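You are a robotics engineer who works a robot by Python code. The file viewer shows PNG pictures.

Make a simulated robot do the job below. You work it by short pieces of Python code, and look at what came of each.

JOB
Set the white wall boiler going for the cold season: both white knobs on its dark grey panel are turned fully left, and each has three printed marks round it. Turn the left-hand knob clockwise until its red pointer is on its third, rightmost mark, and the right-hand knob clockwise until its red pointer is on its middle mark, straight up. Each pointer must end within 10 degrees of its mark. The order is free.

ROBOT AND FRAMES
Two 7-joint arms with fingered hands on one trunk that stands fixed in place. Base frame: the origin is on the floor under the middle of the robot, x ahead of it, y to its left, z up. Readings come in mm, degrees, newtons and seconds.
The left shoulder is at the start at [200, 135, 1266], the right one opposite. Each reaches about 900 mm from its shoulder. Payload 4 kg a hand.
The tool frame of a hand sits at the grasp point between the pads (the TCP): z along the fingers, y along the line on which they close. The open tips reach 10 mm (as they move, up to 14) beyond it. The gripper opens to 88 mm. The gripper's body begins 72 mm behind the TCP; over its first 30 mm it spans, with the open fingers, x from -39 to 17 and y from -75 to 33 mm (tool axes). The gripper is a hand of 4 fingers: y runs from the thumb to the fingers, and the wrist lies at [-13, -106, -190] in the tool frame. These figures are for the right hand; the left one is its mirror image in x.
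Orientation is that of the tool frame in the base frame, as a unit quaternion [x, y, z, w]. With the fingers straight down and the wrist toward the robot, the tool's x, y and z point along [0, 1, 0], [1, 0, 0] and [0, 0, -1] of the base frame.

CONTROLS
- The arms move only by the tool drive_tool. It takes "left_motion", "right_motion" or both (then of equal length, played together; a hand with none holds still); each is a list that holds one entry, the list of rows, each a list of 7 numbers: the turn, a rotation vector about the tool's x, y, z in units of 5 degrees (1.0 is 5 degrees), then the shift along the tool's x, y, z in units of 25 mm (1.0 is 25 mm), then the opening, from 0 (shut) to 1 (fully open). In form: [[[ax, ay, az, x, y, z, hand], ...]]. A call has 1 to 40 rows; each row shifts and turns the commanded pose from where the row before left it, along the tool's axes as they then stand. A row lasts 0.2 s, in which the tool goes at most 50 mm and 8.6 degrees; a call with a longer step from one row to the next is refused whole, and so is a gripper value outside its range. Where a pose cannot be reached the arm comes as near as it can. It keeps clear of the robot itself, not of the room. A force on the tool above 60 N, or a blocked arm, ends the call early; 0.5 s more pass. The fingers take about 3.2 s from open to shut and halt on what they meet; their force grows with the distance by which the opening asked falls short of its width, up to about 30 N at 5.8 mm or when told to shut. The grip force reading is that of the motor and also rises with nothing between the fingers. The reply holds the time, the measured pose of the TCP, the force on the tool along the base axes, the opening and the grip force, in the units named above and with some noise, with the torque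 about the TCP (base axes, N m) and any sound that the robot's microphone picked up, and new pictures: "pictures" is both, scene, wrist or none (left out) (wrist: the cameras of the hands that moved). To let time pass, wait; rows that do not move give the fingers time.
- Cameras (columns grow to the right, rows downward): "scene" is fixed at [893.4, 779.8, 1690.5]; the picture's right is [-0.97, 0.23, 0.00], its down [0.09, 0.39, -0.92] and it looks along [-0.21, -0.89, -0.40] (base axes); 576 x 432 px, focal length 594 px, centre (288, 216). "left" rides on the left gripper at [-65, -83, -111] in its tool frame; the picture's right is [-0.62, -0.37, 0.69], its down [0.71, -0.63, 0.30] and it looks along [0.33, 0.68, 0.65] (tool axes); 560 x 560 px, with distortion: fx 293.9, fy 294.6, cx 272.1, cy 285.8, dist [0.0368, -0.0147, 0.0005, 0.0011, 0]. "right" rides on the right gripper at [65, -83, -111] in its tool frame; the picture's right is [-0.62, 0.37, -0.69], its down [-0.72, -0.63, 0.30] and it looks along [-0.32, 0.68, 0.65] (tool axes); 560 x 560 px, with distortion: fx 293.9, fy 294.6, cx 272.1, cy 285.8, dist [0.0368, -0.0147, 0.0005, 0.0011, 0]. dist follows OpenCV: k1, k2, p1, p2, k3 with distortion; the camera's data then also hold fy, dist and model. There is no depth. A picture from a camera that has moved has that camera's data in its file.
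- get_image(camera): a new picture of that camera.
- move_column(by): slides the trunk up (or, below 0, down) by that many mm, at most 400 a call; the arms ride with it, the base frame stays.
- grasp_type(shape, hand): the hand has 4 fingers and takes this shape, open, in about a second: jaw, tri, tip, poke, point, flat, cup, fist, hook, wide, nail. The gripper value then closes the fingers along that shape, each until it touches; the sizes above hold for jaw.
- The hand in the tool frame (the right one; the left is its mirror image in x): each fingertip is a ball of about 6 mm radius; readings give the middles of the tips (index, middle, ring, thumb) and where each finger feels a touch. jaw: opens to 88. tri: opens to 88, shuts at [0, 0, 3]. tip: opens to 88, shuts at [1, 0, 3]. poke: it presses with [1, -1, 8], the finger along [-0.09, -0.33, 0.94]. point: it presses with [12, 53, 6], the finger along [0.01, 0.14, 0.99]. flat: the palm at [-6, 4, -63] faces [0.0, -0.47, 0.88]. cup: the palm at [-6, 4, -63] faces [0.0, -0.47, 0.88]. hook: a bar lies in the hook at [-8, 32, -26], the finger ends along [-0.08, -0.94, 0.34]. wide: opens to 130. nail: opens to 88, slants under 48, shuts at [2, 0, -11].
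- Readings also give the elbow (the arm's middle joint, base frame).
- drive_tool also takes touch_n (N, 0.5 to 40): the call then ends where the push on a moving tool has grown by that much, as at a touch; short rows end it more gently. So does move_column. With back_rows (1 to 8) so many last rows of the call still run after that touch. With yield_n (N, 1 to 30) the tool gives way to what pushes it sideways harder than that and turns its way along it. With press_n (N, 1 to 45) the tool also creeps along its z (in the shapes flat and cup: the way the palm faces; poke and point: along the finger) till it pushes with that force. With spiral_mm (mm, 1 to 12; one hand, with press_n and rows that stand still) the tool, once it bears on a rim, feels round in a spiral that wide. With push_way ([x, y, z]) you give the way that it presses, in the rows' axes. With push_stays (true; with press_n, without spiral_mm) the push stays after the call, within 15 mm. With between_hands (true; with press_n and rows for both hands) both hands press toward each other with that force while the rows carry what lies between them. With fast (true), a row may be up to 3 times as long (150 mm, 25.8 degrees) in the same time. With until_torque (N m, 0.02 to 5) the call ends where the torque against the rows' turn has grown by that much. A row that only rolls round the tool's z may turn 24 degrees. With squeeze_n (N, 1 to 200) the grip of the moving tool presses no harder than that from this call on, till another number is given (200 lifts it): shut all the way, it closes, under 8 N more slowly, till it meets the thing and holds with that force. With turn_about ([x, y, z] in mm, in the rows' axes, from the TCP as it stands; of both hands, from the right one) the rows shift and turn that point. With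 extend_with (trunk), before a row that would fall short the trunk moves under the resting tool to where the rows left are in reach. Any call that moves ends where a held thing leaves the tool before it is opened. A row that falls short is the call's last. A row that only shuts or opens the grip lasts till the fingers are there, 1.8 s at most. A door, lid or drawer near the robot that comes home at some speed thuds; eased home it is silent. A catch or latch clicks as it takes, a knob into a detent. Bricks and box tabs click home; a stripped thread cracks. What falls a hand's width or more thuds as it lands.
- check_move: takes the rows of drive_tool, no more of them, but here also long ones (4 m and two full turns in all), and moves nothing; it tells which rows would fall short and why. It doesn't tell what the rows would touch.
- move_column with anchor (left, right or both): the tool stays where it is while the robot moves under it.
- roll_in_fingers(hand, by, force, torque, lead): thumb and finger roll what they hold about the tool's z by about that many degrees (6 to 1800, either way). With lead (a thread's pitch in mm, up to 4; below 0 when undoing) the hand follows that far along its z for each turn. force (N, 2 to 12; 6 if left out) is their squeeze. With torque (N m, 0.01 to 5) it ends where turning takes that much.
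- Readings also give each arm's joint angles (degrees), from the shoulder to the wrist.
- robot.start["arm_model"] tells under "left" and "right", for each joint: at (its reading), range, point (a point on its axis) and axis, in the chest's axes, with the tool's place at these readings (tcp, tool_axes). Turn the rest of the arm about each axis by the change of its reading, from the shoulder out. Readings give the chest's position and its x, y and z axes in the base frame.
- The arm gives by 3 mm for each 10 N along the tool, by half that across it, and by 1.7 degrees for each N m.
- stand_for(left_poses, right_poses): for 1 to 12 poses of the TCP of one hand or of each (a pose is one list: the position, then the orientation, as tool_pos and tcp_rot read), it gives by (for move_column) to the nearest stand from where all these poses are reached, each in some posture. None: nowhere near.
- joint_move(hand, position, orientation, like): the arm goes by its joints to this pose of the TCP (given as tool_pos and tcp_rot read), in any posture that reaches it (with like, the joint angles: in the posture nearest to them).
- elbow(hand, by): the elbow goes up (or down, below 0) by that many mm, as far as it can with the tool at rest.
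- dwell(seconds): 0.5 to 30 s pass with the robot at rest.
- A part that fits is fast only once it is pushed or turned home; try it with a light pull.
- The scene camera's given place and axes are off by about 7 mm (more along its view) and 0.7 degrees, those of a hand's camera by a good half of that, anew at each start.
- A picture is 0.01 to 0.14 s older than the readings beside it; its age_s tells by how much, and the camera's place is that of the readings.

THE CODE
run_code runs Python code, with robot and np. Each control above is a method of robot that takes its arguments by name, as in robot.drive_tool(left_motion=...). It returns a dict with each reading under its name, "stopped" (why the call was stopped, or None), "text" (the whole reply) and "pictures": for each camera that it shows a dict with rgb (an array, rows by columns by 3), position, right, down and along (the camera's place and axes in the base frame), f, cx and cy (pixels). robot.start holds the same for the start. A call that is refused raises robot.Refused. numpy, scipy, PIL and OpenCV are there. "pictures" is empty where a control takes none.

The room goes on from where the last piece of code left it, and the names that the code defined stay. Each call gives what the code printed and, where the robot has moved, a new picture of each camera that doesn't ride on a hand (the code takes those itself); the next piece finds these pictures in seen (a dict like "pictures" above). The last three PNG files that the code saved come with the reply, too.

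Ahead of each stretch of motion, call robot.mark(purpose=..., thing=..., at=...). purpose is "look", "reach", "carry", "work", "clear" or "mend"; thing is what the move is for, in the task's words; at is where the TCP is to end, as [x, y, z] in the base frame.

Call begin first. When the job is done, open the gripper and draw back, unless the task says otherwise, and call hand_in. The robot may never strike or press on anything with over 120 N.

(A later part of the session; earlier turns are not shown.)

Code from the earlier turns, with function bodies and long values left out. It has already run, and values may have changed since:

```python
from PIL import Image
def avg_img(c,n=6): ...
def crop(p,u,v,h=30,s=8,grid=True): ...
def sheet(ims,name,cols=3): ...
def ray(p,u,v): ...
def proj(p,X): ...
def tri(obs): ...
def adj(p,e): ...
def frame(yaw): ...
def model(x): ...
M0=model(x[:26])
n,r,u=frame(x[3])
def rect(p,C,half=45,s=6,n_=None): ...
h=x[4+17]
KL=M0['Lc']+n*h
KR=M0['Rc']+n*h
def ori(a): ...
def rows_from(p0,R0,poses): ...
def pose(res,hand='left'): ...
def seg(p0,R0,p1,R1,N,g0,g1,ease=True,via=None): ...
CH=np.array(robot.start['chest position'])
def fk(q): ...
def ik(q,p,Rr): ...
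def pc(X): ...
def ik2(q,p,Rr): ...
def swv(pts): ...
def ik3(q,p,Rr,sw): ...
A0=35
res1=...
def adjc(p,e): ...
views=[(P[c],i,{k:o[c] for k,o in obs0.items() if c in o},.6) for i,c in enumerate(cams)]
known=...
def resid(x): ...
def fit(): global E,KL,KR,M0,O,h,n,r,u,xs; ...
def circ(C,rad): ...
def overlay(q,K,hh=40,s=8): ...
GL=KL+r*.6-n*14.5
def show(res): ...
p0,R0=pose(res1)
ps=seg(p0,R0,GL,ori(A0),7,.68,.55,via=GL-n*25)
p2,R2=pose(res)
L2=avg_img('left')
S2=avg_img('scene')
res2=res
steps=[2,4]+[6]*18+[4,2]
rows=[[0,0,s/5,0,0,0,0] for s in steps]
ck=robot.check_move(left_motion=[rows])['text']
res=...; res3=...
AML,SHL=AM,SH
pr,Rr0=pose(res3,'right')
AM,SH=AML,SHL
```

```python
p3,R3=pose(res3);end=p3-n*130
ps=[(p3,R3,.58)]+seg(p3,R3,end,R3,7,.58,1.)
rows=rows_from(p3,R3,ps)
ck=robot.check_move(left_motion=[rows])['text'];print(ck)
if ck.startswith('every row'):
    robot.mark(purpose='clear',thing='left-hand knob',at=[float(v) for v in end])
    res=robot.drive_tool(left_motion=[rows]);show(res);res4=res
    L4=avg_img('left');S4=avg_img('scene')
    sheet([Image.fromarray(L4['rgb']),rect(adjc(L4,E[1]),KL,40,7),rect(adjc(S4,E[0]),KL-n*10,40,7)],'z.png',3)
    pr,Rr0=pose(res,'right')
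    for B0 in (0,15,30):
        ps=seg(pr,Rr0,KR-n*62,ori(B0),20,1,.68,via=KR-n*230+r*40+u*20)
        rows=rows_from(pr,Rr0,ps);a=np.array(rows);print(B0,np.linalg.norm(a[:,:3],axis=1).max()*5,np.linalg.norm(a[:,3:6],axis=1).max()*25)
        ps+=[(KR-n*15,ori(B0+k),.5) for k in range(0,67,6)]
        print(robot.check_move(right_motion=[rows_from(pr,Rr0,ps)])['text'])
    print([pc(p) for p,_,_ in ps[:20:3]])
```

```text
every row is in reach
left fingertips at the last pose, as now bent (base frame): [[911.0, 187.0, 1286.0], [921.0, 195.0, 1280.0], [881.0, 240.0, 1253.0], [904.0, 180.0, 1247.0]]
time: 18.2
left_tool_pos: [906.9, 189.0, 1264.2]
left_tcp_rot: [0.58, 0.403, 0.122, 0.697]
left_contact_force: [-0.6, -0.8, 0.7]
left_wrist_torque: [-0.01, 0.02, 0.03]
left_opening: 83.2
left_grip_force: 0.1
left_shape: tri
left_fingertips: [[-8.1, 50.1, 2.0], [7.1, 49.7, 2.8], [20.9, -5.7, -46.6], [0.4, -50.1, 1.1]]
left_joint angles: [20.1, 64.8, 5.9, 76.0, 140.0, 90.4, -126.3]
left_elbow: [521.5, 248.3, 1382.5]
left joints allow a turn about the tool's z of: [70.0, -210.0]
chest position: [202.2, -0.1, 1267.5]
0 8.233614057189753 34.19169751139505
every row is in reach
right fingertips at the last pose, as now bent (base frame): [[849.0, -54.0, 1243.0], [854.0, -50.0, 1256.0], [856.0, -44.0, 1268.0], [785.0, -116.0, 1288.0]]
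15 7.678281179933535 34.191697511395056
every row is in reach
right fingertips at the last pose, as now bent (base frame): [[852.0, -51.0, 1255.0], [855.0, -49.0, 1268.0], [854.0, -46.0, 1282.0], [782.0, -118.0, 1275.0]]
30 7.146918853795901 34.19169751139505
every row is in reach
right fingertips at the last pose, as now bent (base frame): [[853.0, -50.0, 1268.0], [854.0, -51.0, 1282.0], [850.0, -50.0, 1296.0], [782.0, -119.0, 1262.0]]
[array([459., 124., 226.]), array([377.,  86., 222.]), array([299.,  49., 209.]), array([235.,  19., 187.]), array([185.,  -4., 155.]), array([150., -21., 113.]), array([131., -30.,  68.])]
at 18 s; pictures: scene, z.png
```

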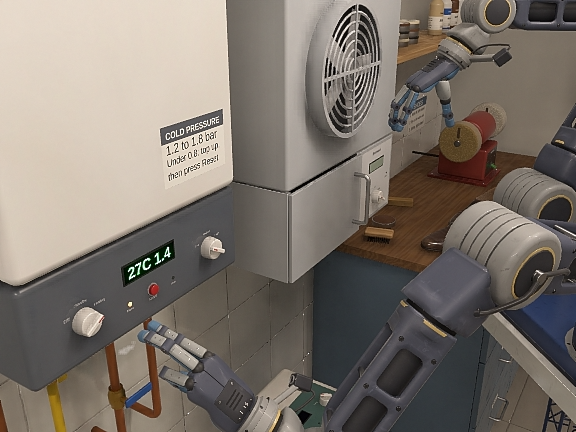

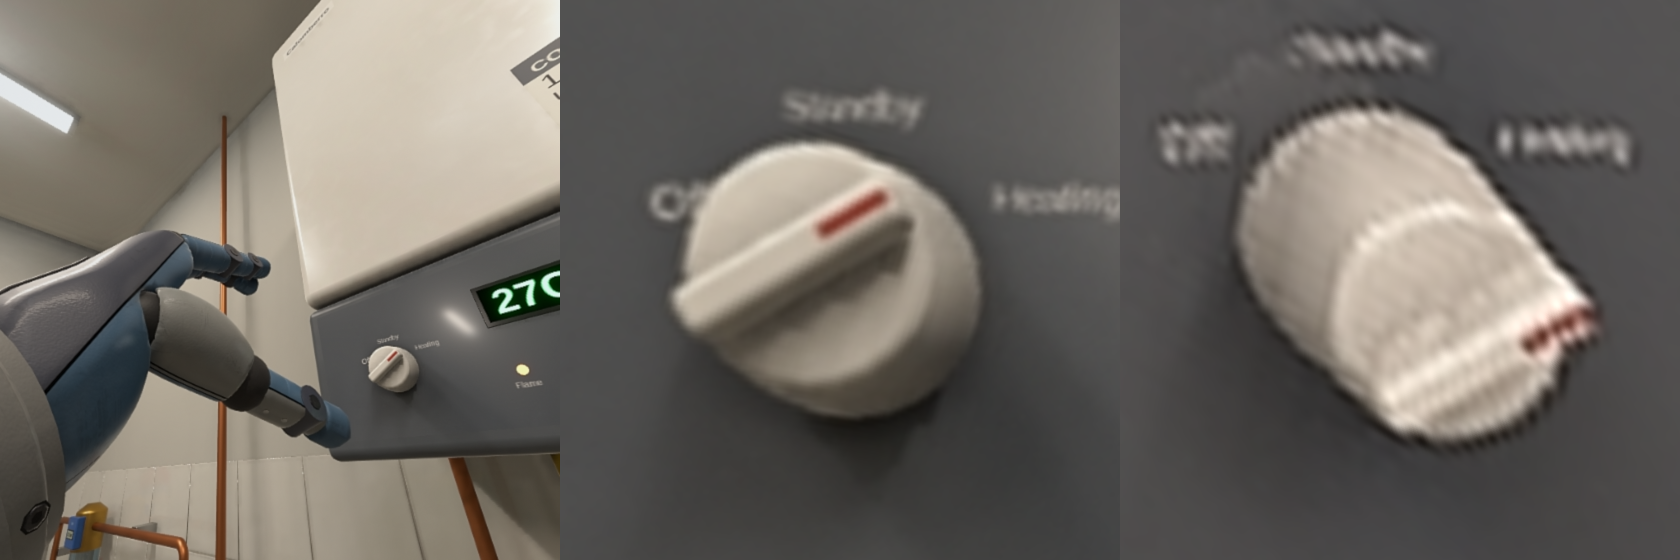

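```python
B0=15
def showr(res):
    print('\n'.join(l for l in res['text'].split('\n') if not l.startswith(('left_','left joints','chest axes','trunk'))))
pre=KR-n*55
robot.mark(purpose='reach',thing='right-hand knob',at=[float(v) for v in pre])
res=robot.grasp_type(shape='tri',hand='right')
pr,Rr0=pose(res,'right')
rows=rows_from(pr,Rr0,seg(pr,Rr0,pre,ori(B0),20,1,.66,via=KR-n*230+r*40+u*20))
ck=robot.check_move(right_motion=[rows])['text'];print(ck)
if ck.startswith('every row'):
    res=robot.drive_tool(right_motion=[rows]);showr(res);res5=res
    R5=avg_img('right');S5=avg_img('scene')
    Image.fromarray(R5['rgb']).resize((1120,1120),Image.LANCZOS).save('right.png')
    p5,Q5=pose(res,'right');tipsR=p5+Q5.apply(res['right_fingertips']);q=adjc(R5,E[2])
    print(proj(q,tipsR),proj(adjc(S5,E[0]),tipsR))
    for k in('dTR','dBR','ledR','btn','Rptr','Rc'):print(k,proj(q,M0[k]))
    sheet([overlay(q,KR,40,6),overlay(adjc(S5,E[0]),KR,24,10),crop(R5,*proj(q,tipsR[0])[0],30,8),crop(R5,*proj(q,tipsR[3])[0],30,8),crop(S5,*proj(adjc(S5,E[0]),p5)[0],40,6),rect(q,KR,40,6)],'z.png',3)
```

```text
every row is in reach
right fingertips at the last pose, as now bent (base frame): [[795.0, -52.0, 1218.0], [805.0, -43.0, 1221.0], [773.0, -11.0, 1278.0], [780.0, -65.0, 1316.0]]
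time: 24.1
right_tool_pos: [787.7, -53.5, 1267.8]
right_tcp_rot: [-0.181, 0.683, -0.613, 0.353]
right_contact_force: [0.2, 0.6, 0.1]
right_wrist_torque: [0.0, 0.01, -0.01]
right_opening: 59.7
right_grip_force: 0.1
right_shape: tri
right_fingertips: [[6.3, 34.0, 3.5], [-7.0, 35.0, 2.3], [-21.0, -6.1, -47.0], [0.1, -34.7, 2.9]]
right_joint angles: [-13.4, 32.4, 15.6, 99.2, -82.8, 52.6, -44.5]
right_elbow: [413.2, -73.9, 1551.4]
right joints allow a turn about the tool's z of: [180.0, -150.0]
chest position: [202.8, 0.1, 1267.4]
[[270.7  289.33]
 [287.04 303.95]
 [366.12 367.7 ]
 [218.71 407.87]] [[233.35 271.97]
 [228.94 274.16]
 [252.45 258.17]
 [236.45 231.23]]
dTR [[272.41 470.39]]
dBR [[280.77 419.51]]
ledR [[293.69 380.01]]
btn [[331.93 401.68]]
Rptr [[232.8  364.85]]
Rc [[222.78 348.73]]
at 24 s; pictures: scene, right.png, z.png
```

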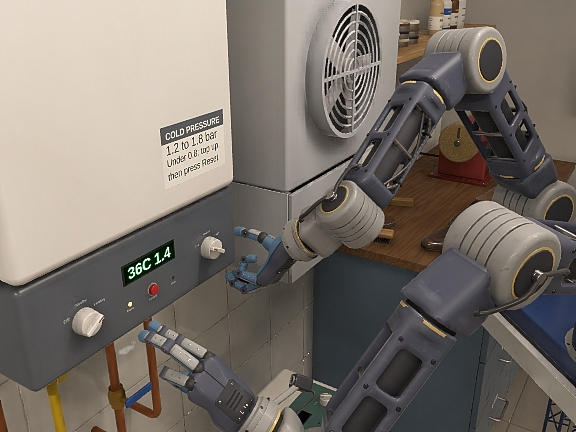

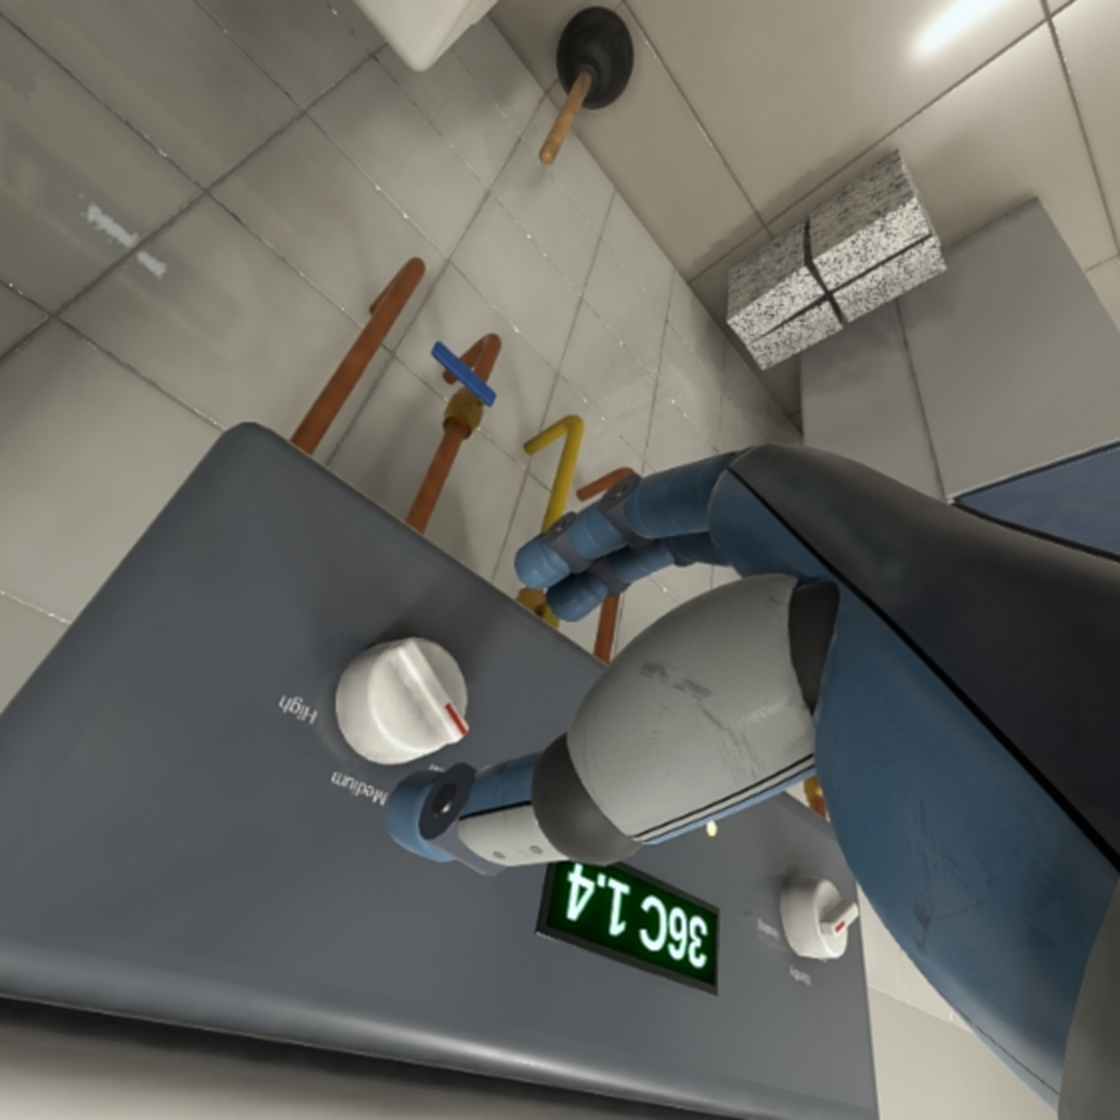

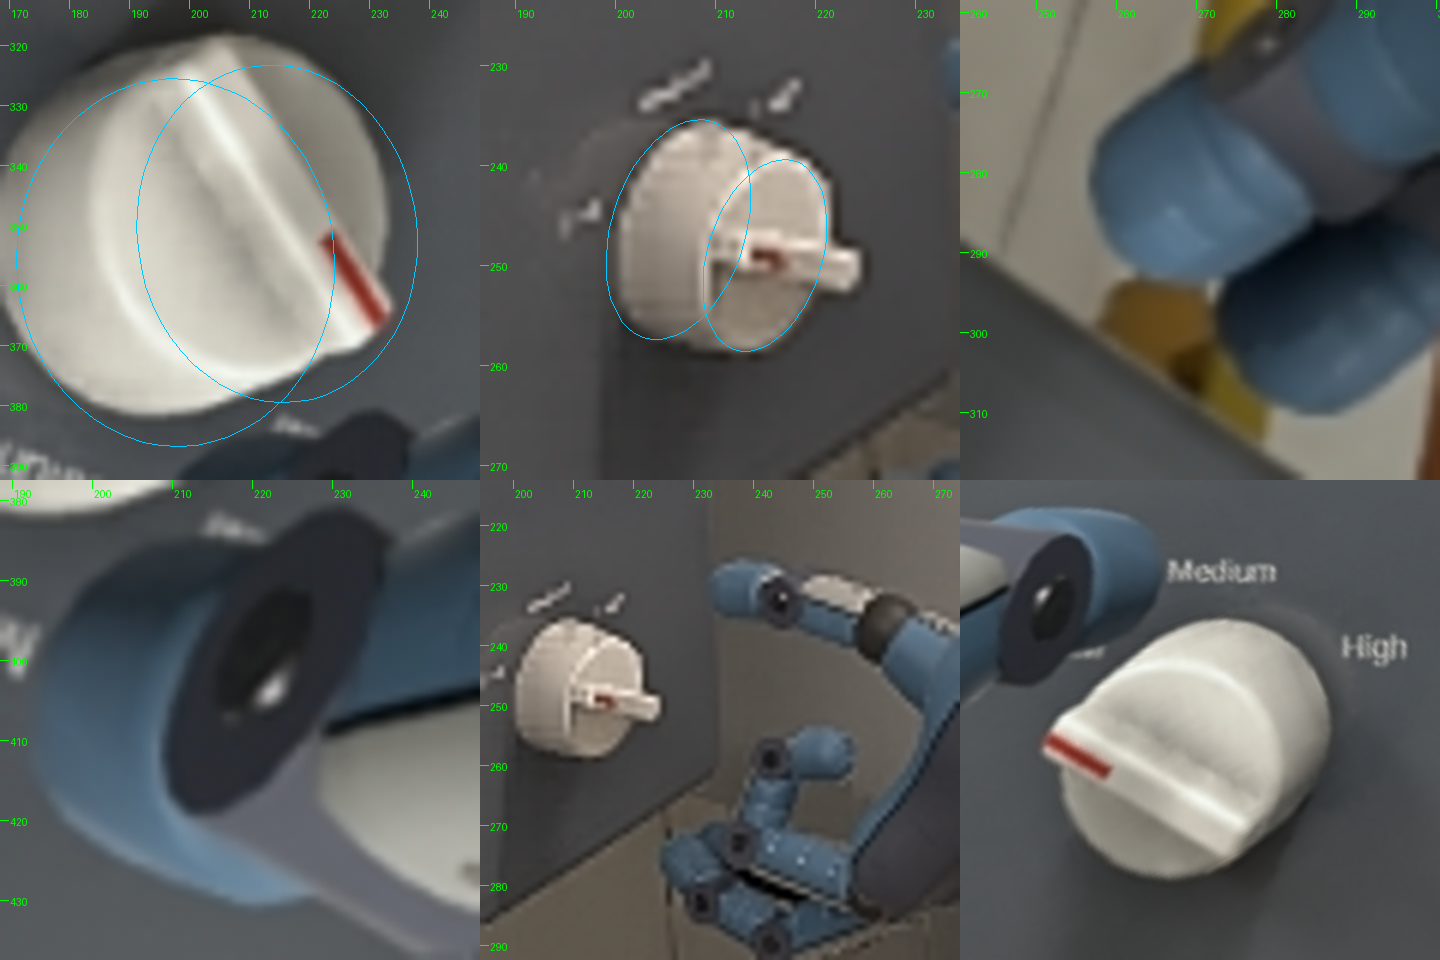

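```python
views.append((R5,2,{'dTR':(268,466.5),'dTL':(358.5,496.5),'dBL':(359.5,453.5),'ledL':(355.7,414),'Rptr':(227.3,359.2),'Rc':(217.3,343.3)},1.))
known+=[(R5,2,tipsR[0],(268,282.5),2.5),(R5,2,tipsR[1],(284,298.5),2.5),(R5,2,tipsR[3],(210,409),3.5),(S5,0,tipsR[1],(228.5,275.5),1.2),(S5,0,tipsR[3],(236.8,230.5),1.2)]
fit()
print('left knob by touch - fit',pc(p3+R3.apply([.3,.2,0])),pc(KL))
rs=[robot.get_image(camera='right') for i in range(5)]
p5=np.mean([w['right_tool_pos'] for w in rs],0) if 'right_tool_pos' in rs[0] else p5
print(p5,pc(p5),pc(KR))
q=adjc(R5,E[2]);print(proj(q,tipsR))
sheet([overlay(q,KR,40,6),overlay(adjc(S5,E[0]),KR,24,10),rect(q,KR,40,6)],'z.png',3)
```

```text
24.991963435668623
[ 922.46   -2.94 1294.65]
-45.17395603070601
[  52.95   15.5   -45.48   44.96  -46.97   -0.17  -45.      4.51  180.27
   39.82  189.24  164.95  100.3     5.22 -125.69  130.13  -30.88   24.52
 -134.5   -25.06  120.71  -25.36]
[[ -0.59  -0.48 -10.68   0.49  -0.12   0.22]
 [  1.25   1.89  -3.9   -0.08   0.2    0.07]
 [  1.78   2.76   9.1   -0.23  -0.08  -0.24]]
[1011.6    85.66 1263.77]
[ 830.16  -94.68 1263.77]
left knob by touch - fit [-125.  -28.   16.] [-126.  -31.    0.]
[ 787.7  -53.5 1267.8] [131. -27.  59.] [130. -31.  -0.]
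[[267.83 285.47]
 [284.43 300.37]
 [363.28 363.32]
 [213.56 404.22]]
at 24 s; pictures: z.png
```

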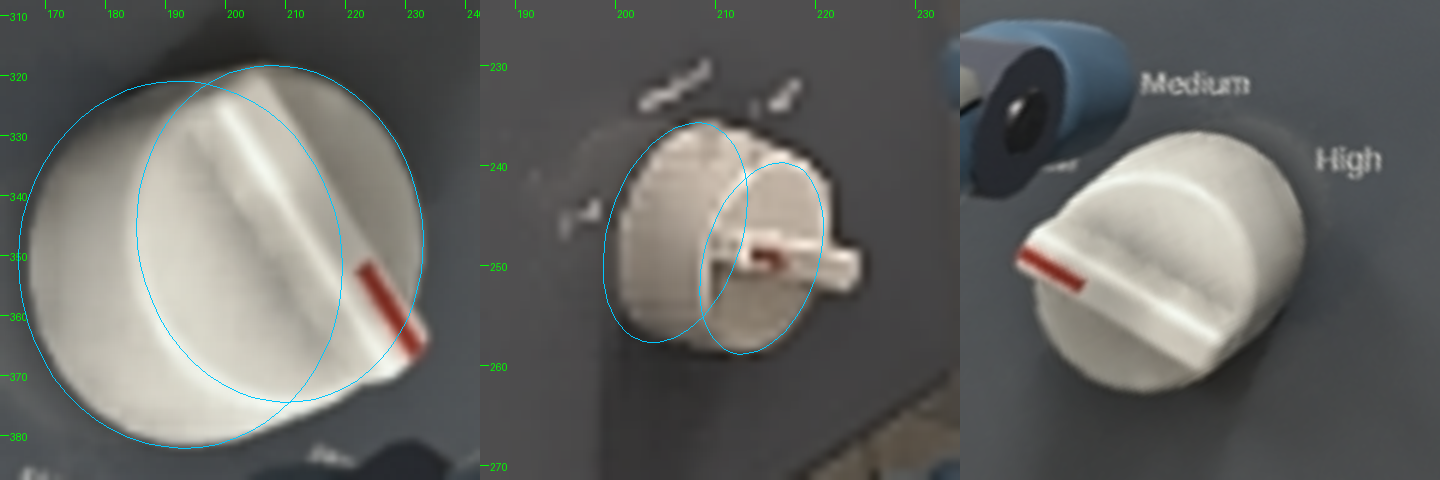

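```python
GR=KR+u*1.5+r*.3-n*15.5
robot.mark(purpose='reach',thing='right-hand knob',at=[float(v) for v in GR])
ps=seg(p5,Q5,GR,ori(B0),7,.66,.55,via=GR-n*22)
res=robot.drive_tool(right_motion=[rows_from(p5,Q5,ps)],touch_n=5);showr(res)
p6,Q6=pose(res,'right');print('err',Q6.inv().apply(GR-p6),np.degrees((Q6.inv()*ori(B0)).as_rotvec()))
if not res['stopped']:
    res=robot.drive_tool(right_motion=[[[0,0,0,0,0,0,0]]*3],squeeze_n=15);showr(res)
R6=avg_img('right');S6=avg_img('scene');res6=res
sheet([overlay(adjc(R6,E[2]),KR,80,4),overlay(adjc(S6,E[0]),KR,40,8)],'z.png',2)
```

```text
time: 26.6
right_tool_pos: [819.3, -85.3, 1265.1]
right_tcp_rot: [-0.181, 0.684, -0.613, 0.352]
right_contact_force: [0.1, 1.0, -0.1]
right_wrist_torque: [0.01, -0.01, -0.02]
right_opening: 48.3
right_grip_force: 0.0
right_shape: tri
right_fingertips: [[7.9, 30.8, 2.2], [-7.0, 29.4, 2.2], [-21.0, -6.1, -47.0], [-0.1, -30.7, 1.8]]
right_joint angles: [-10.2, 34.8, 14.2, 94.9, -83.3, 49.1, -48.1]
right_elbow: [429.6, -86.0, 1542.0]
right joints allow a turn about the tool's z of: [190.0, -140.0]
chest position: [202.9, 0.1, 1267.4]
err [-0.8   0.04 -1.19] [ 0.02 -0.15 -0.04]
time: 28.6
right_tool_pos: [819.0, -85.3, 1265.3]
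right_tcp_rot: [-0.181, 0.684, -0.613, 0.352]
right_contact_force: [-1.3, -0.5, 0.6]
right_mean force: [-0.37, -0.03, 0.13]
right_wrist_torque: [-0.01, -0.03, -0.02]
right_opening: 25.8
right_grip_force: 14.4
right_shape: tri
right_fingertips: [[8.3, 18.5, 3.8], [-7.3, 18.8, 2.2], [-20.7, -5.2, -52.9], [-0.5, -19.3, 1.3]]
right_touch: [[5.6, 16.6, 3.3], [-5.9, 16.3, 3.2], -, [-0.6, -16.7, 3.8]]
right_joint angles: [-10.2, 34.8, 14.2, 95.0, -83.3, 49.1, -48.0]
right_elbow: [430.8, -89.3, 1544.8]
right joints allow a turn about the tool's z of: [190.0, -140.0]
chest position: [202.8, 0.1, 1267.4]
at 29 s; pictures: scene, z.png
```

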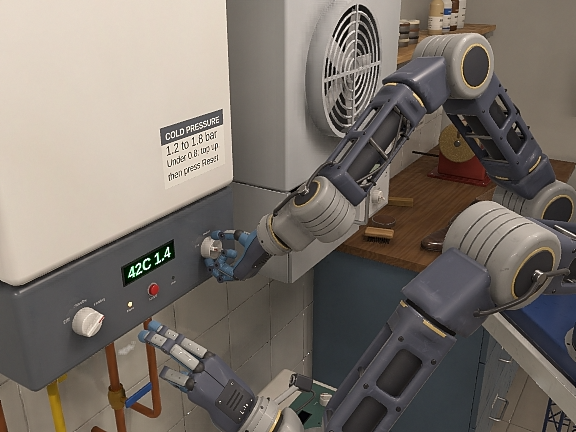

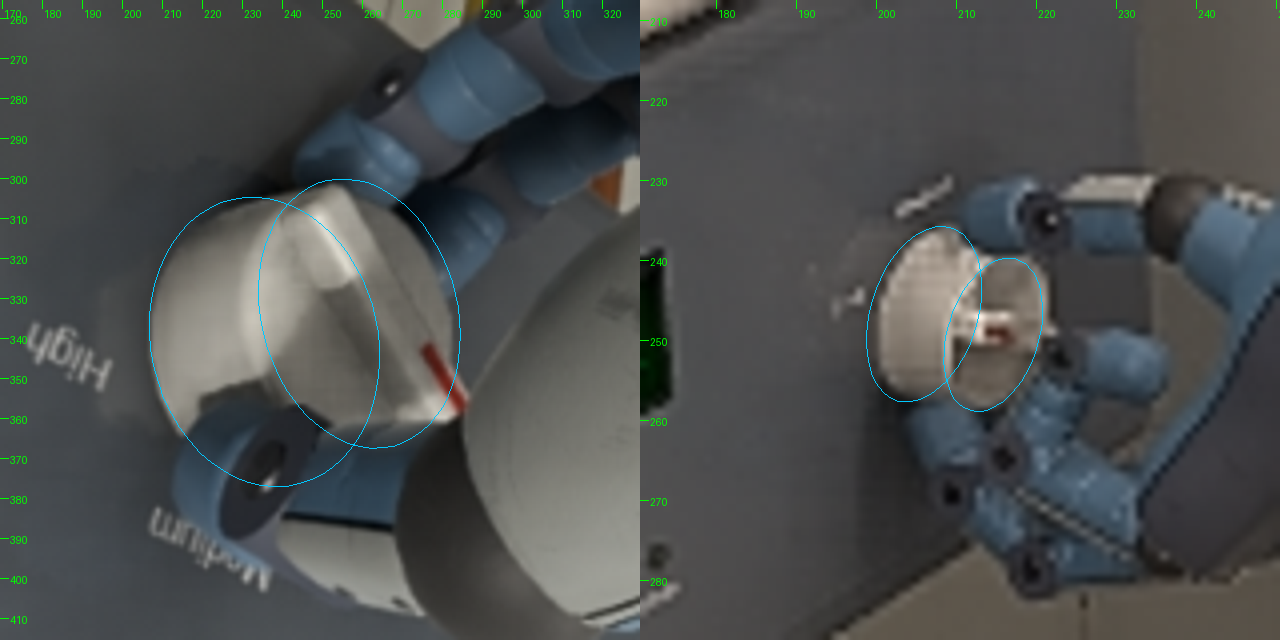

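```python
steps=[2,4]+[6]*8+[4,1.5];print(sum(steps))
rows=[[0,0,s/5,0,0,0,0] for s in steps]
ck=robot.check_move(right_motion=[rows])['text'];print(ck)
if ck.startswith('every row'):
    robot.mark(purpose='work',thing='right-hand knob',at=[float(v) for v in res6['right_tool_pos']])
    res=robot.drive_tool(right_motion=[rows],until_torque=.5,touch_n=20);showr(res)
    R7=avg_img('right');S7=avg_img('scene');res7=res
    p7,Q7=pose(res,'right');print(np.degrees((pose(res6,'right')[1].inv()*Q7).as_rotvec()))
    sheet([rect(adjc(R7,E[2]),KR-n*12,40,8),rect(adjc(S7,E[0]),KR-n*12,40,8)],'z.png',2)
```

```text
59.5
every row is in reach
right fingertips at the last pose, as now bent (base frame): [[834.0, -77.0, 1252.0], [837.0, -73.0, 1268.0], [783.0, -47.0, 1287.0], [808.0, -100.0, 1270.0]]
time: 31.6
right_tool_pos: [819.0, -85.1, 1264.8]
right_tcp_rot: [0.181, 0.684, -0.355, 0.611]
right_contact_force: [0.1, -0.5, -0.4]
right_wrist_torque: [-0.02, 0.01, 0.0]
right_opening: 25.6
right_grip_force: 14.8
right_shape: tri
right_fingertips: [[8.3, 18.5, 3.8], [-8.0, 20.6, 2.2], [-20.6, -2.4, -55.2], [0.7, -19.8, 2.6]]
right_touch: [[5.6, 15.3, 4.0], [-5.9, 15.6, 2.7], -, [-0.5, -15.9, 2.0]]
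right_joint angles: [0.6, 33.6, 20.3, 114.6, -147.3, 56.5, 50.4]
right_elbow: [427.5, -124.3, 1546.0]
right joints allow a turn about the tool's z of: [130.0, -200.0]
chest position: [202.9, 0.1, 1267.3]
heard: click
[-0.26 -0.23 59.62]
at 32 s; pictures: scene, z.png
```

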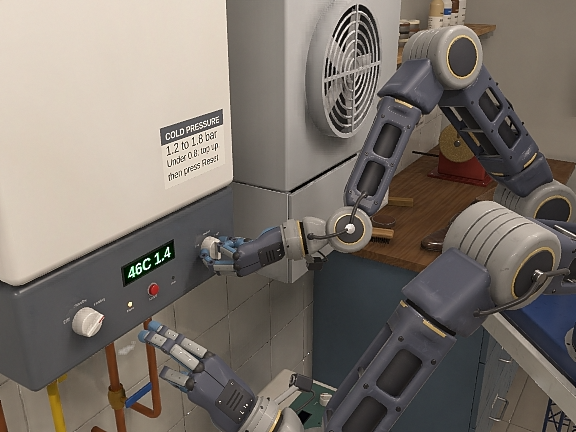

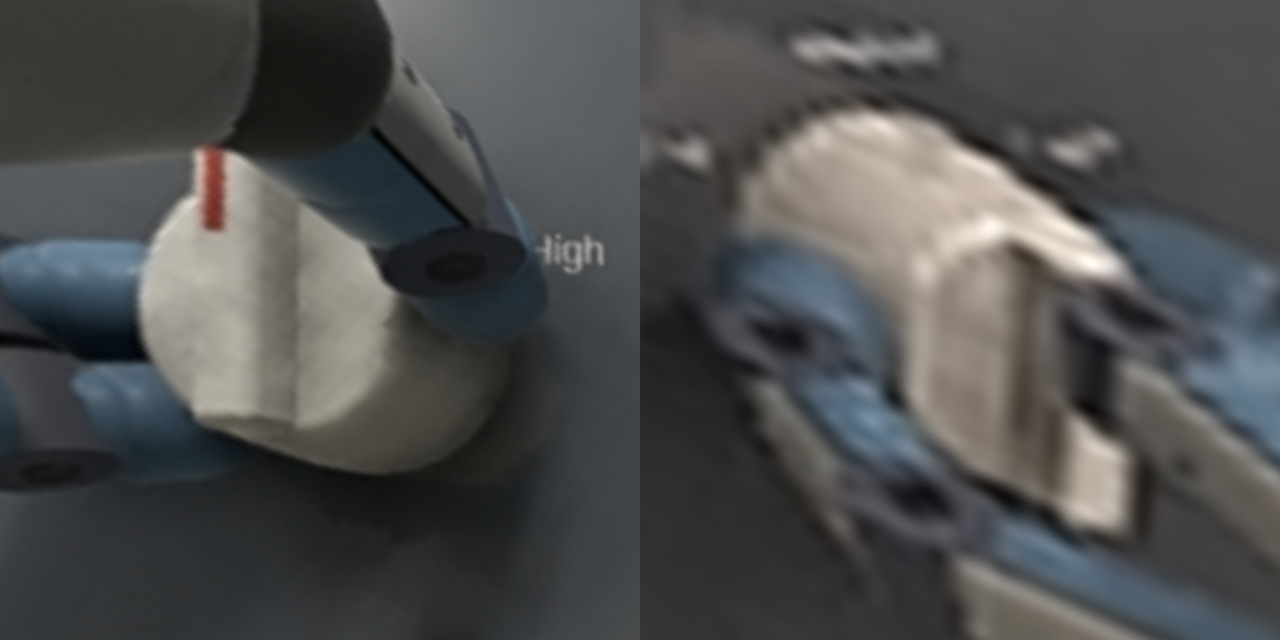

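```python
end=p7-n*120
rows=rows_from(p7,Q7,[(p7,Q7,.58)]+seg(p7,Q7,end,Q7,7,.58,1.))
ck=robot.check_move(right_motion=[rows])['text'];print(ck)
if ck.startswith('every row'):
    robot.mark(purpose='clear',thing='right-hand knob',at=[float(v) for v in end])
    res=robot.drive_tool(right_motion=[rows]);showr(res);res8=res
    R8=avg_img('right');S8=avg_img('scene');L8=avg_img('left')
    ims=[rect(adjc(L8,E[1]),KL-n*8,45,6),rect(adjc(R8,E[2]),KR-n*8,45,6),rect(adjc(S8,E[0]),KL-n*12,45,6),rect(adjc(S8,E[0]),KR-n*12,45,6)]
    for nm,im in zip(['L hand','R hand','L scene','R scene'],ims):
        a=np.array(im).astype(float);m=(a[...,0]>1.6*a[...,1])&(a[...,0]>70);ys,xs_=np.nonzero(m)
        if len(ys)>20:
            w,v=np.linalg.eigh(np.cov(xs_,-ys));d=v[:,1]*np.sign(v[1,1]);print(nm,round(np.degrees(np.arctan2(d[0],d[1])),1))
    sheet(ims,'z.png',2)
```

```text
every row is in reach
right fingertips at the last pose, as now bent (base frame): [[750.0, 9.0, 1252.0], [753.0, 13.0, 1267.0], [699.0, 41.0, 1286.0], [724.0, -15.0, 1269.0]]
time: 34.5
right_tool_pos: [736.7, 0.4, 1265.7]
right_tcp_rot: [0.181, 0.684, -0.355, 0.611]
right_contact_force: [-0.1, 0.0, -0.1]
right_wrist_torque: [0.01, -0.01, -0.02]
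right_opening: 82.6
right_grip_force: 0.1
right_shape: tri
right_fingertips: [[7.4, 49.3, 1.8], [-7.2, 50.9, 2.9], [-21.0, -6.5, -45.9], [-0.4, -50.5, 0.1]]
right_joint angles: [-10.3, 29.9, 25.1, 123.7, -133.5, 68.3, 48.1]
right_elbow: [402.5, -83.3, 1562.7]
right joints allow a turn about the tool's z of: [120.0, -140.0]
chest position: [202.8, 0.1, 1267.4]
L hand 60.2
R hand 0.1
L scene 60.9
at 34 s; pictures: scene, z.png
```

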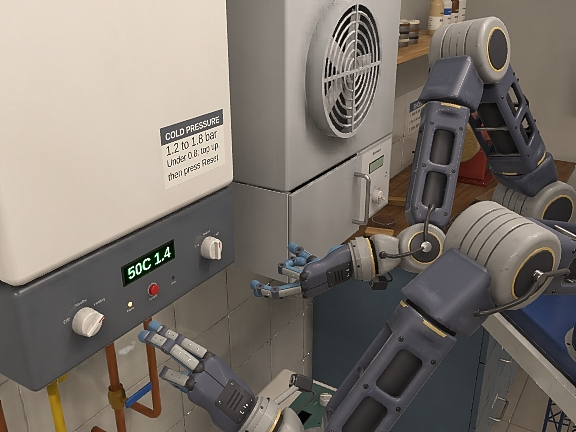

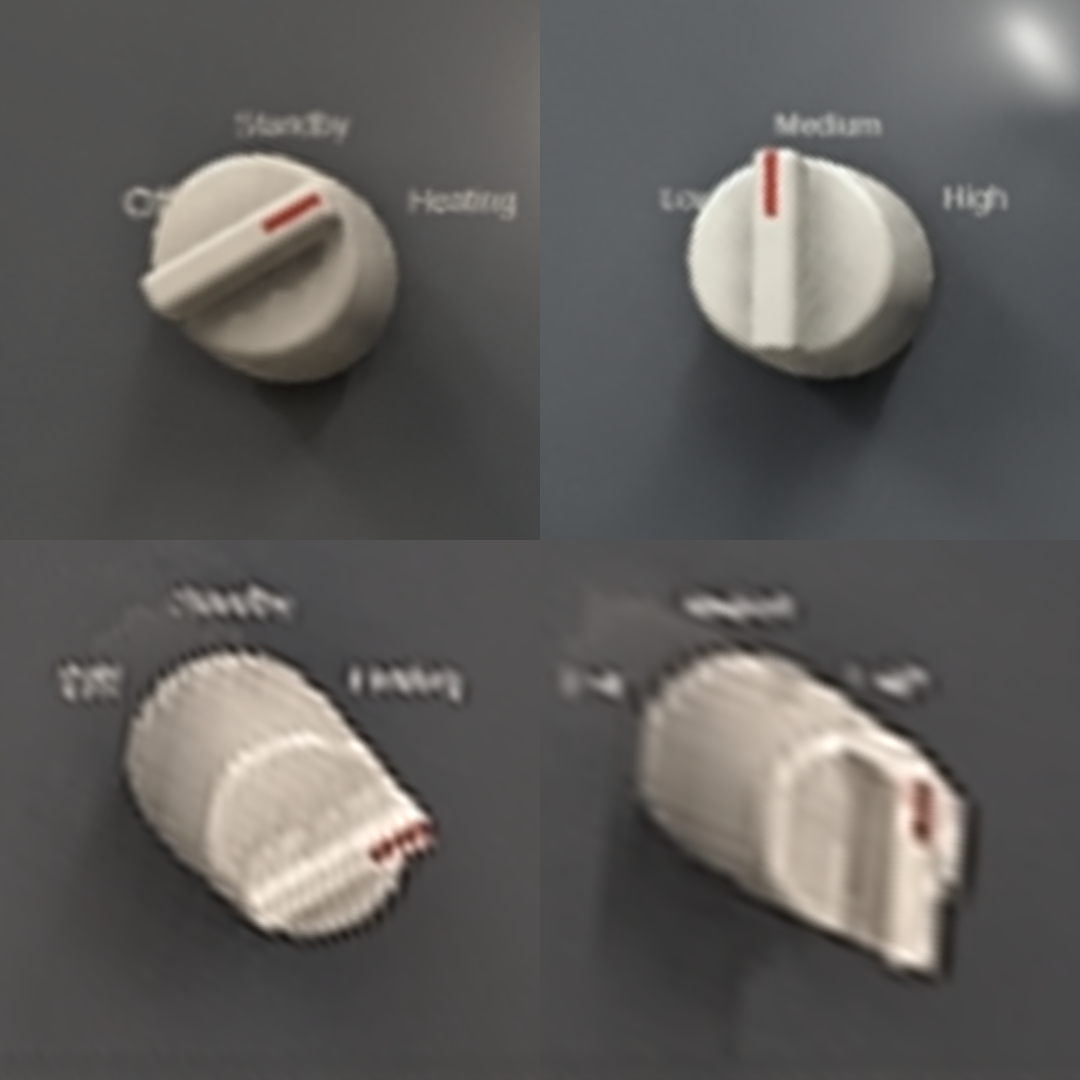

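Request:
hand_in()

```text
Handed in.
```

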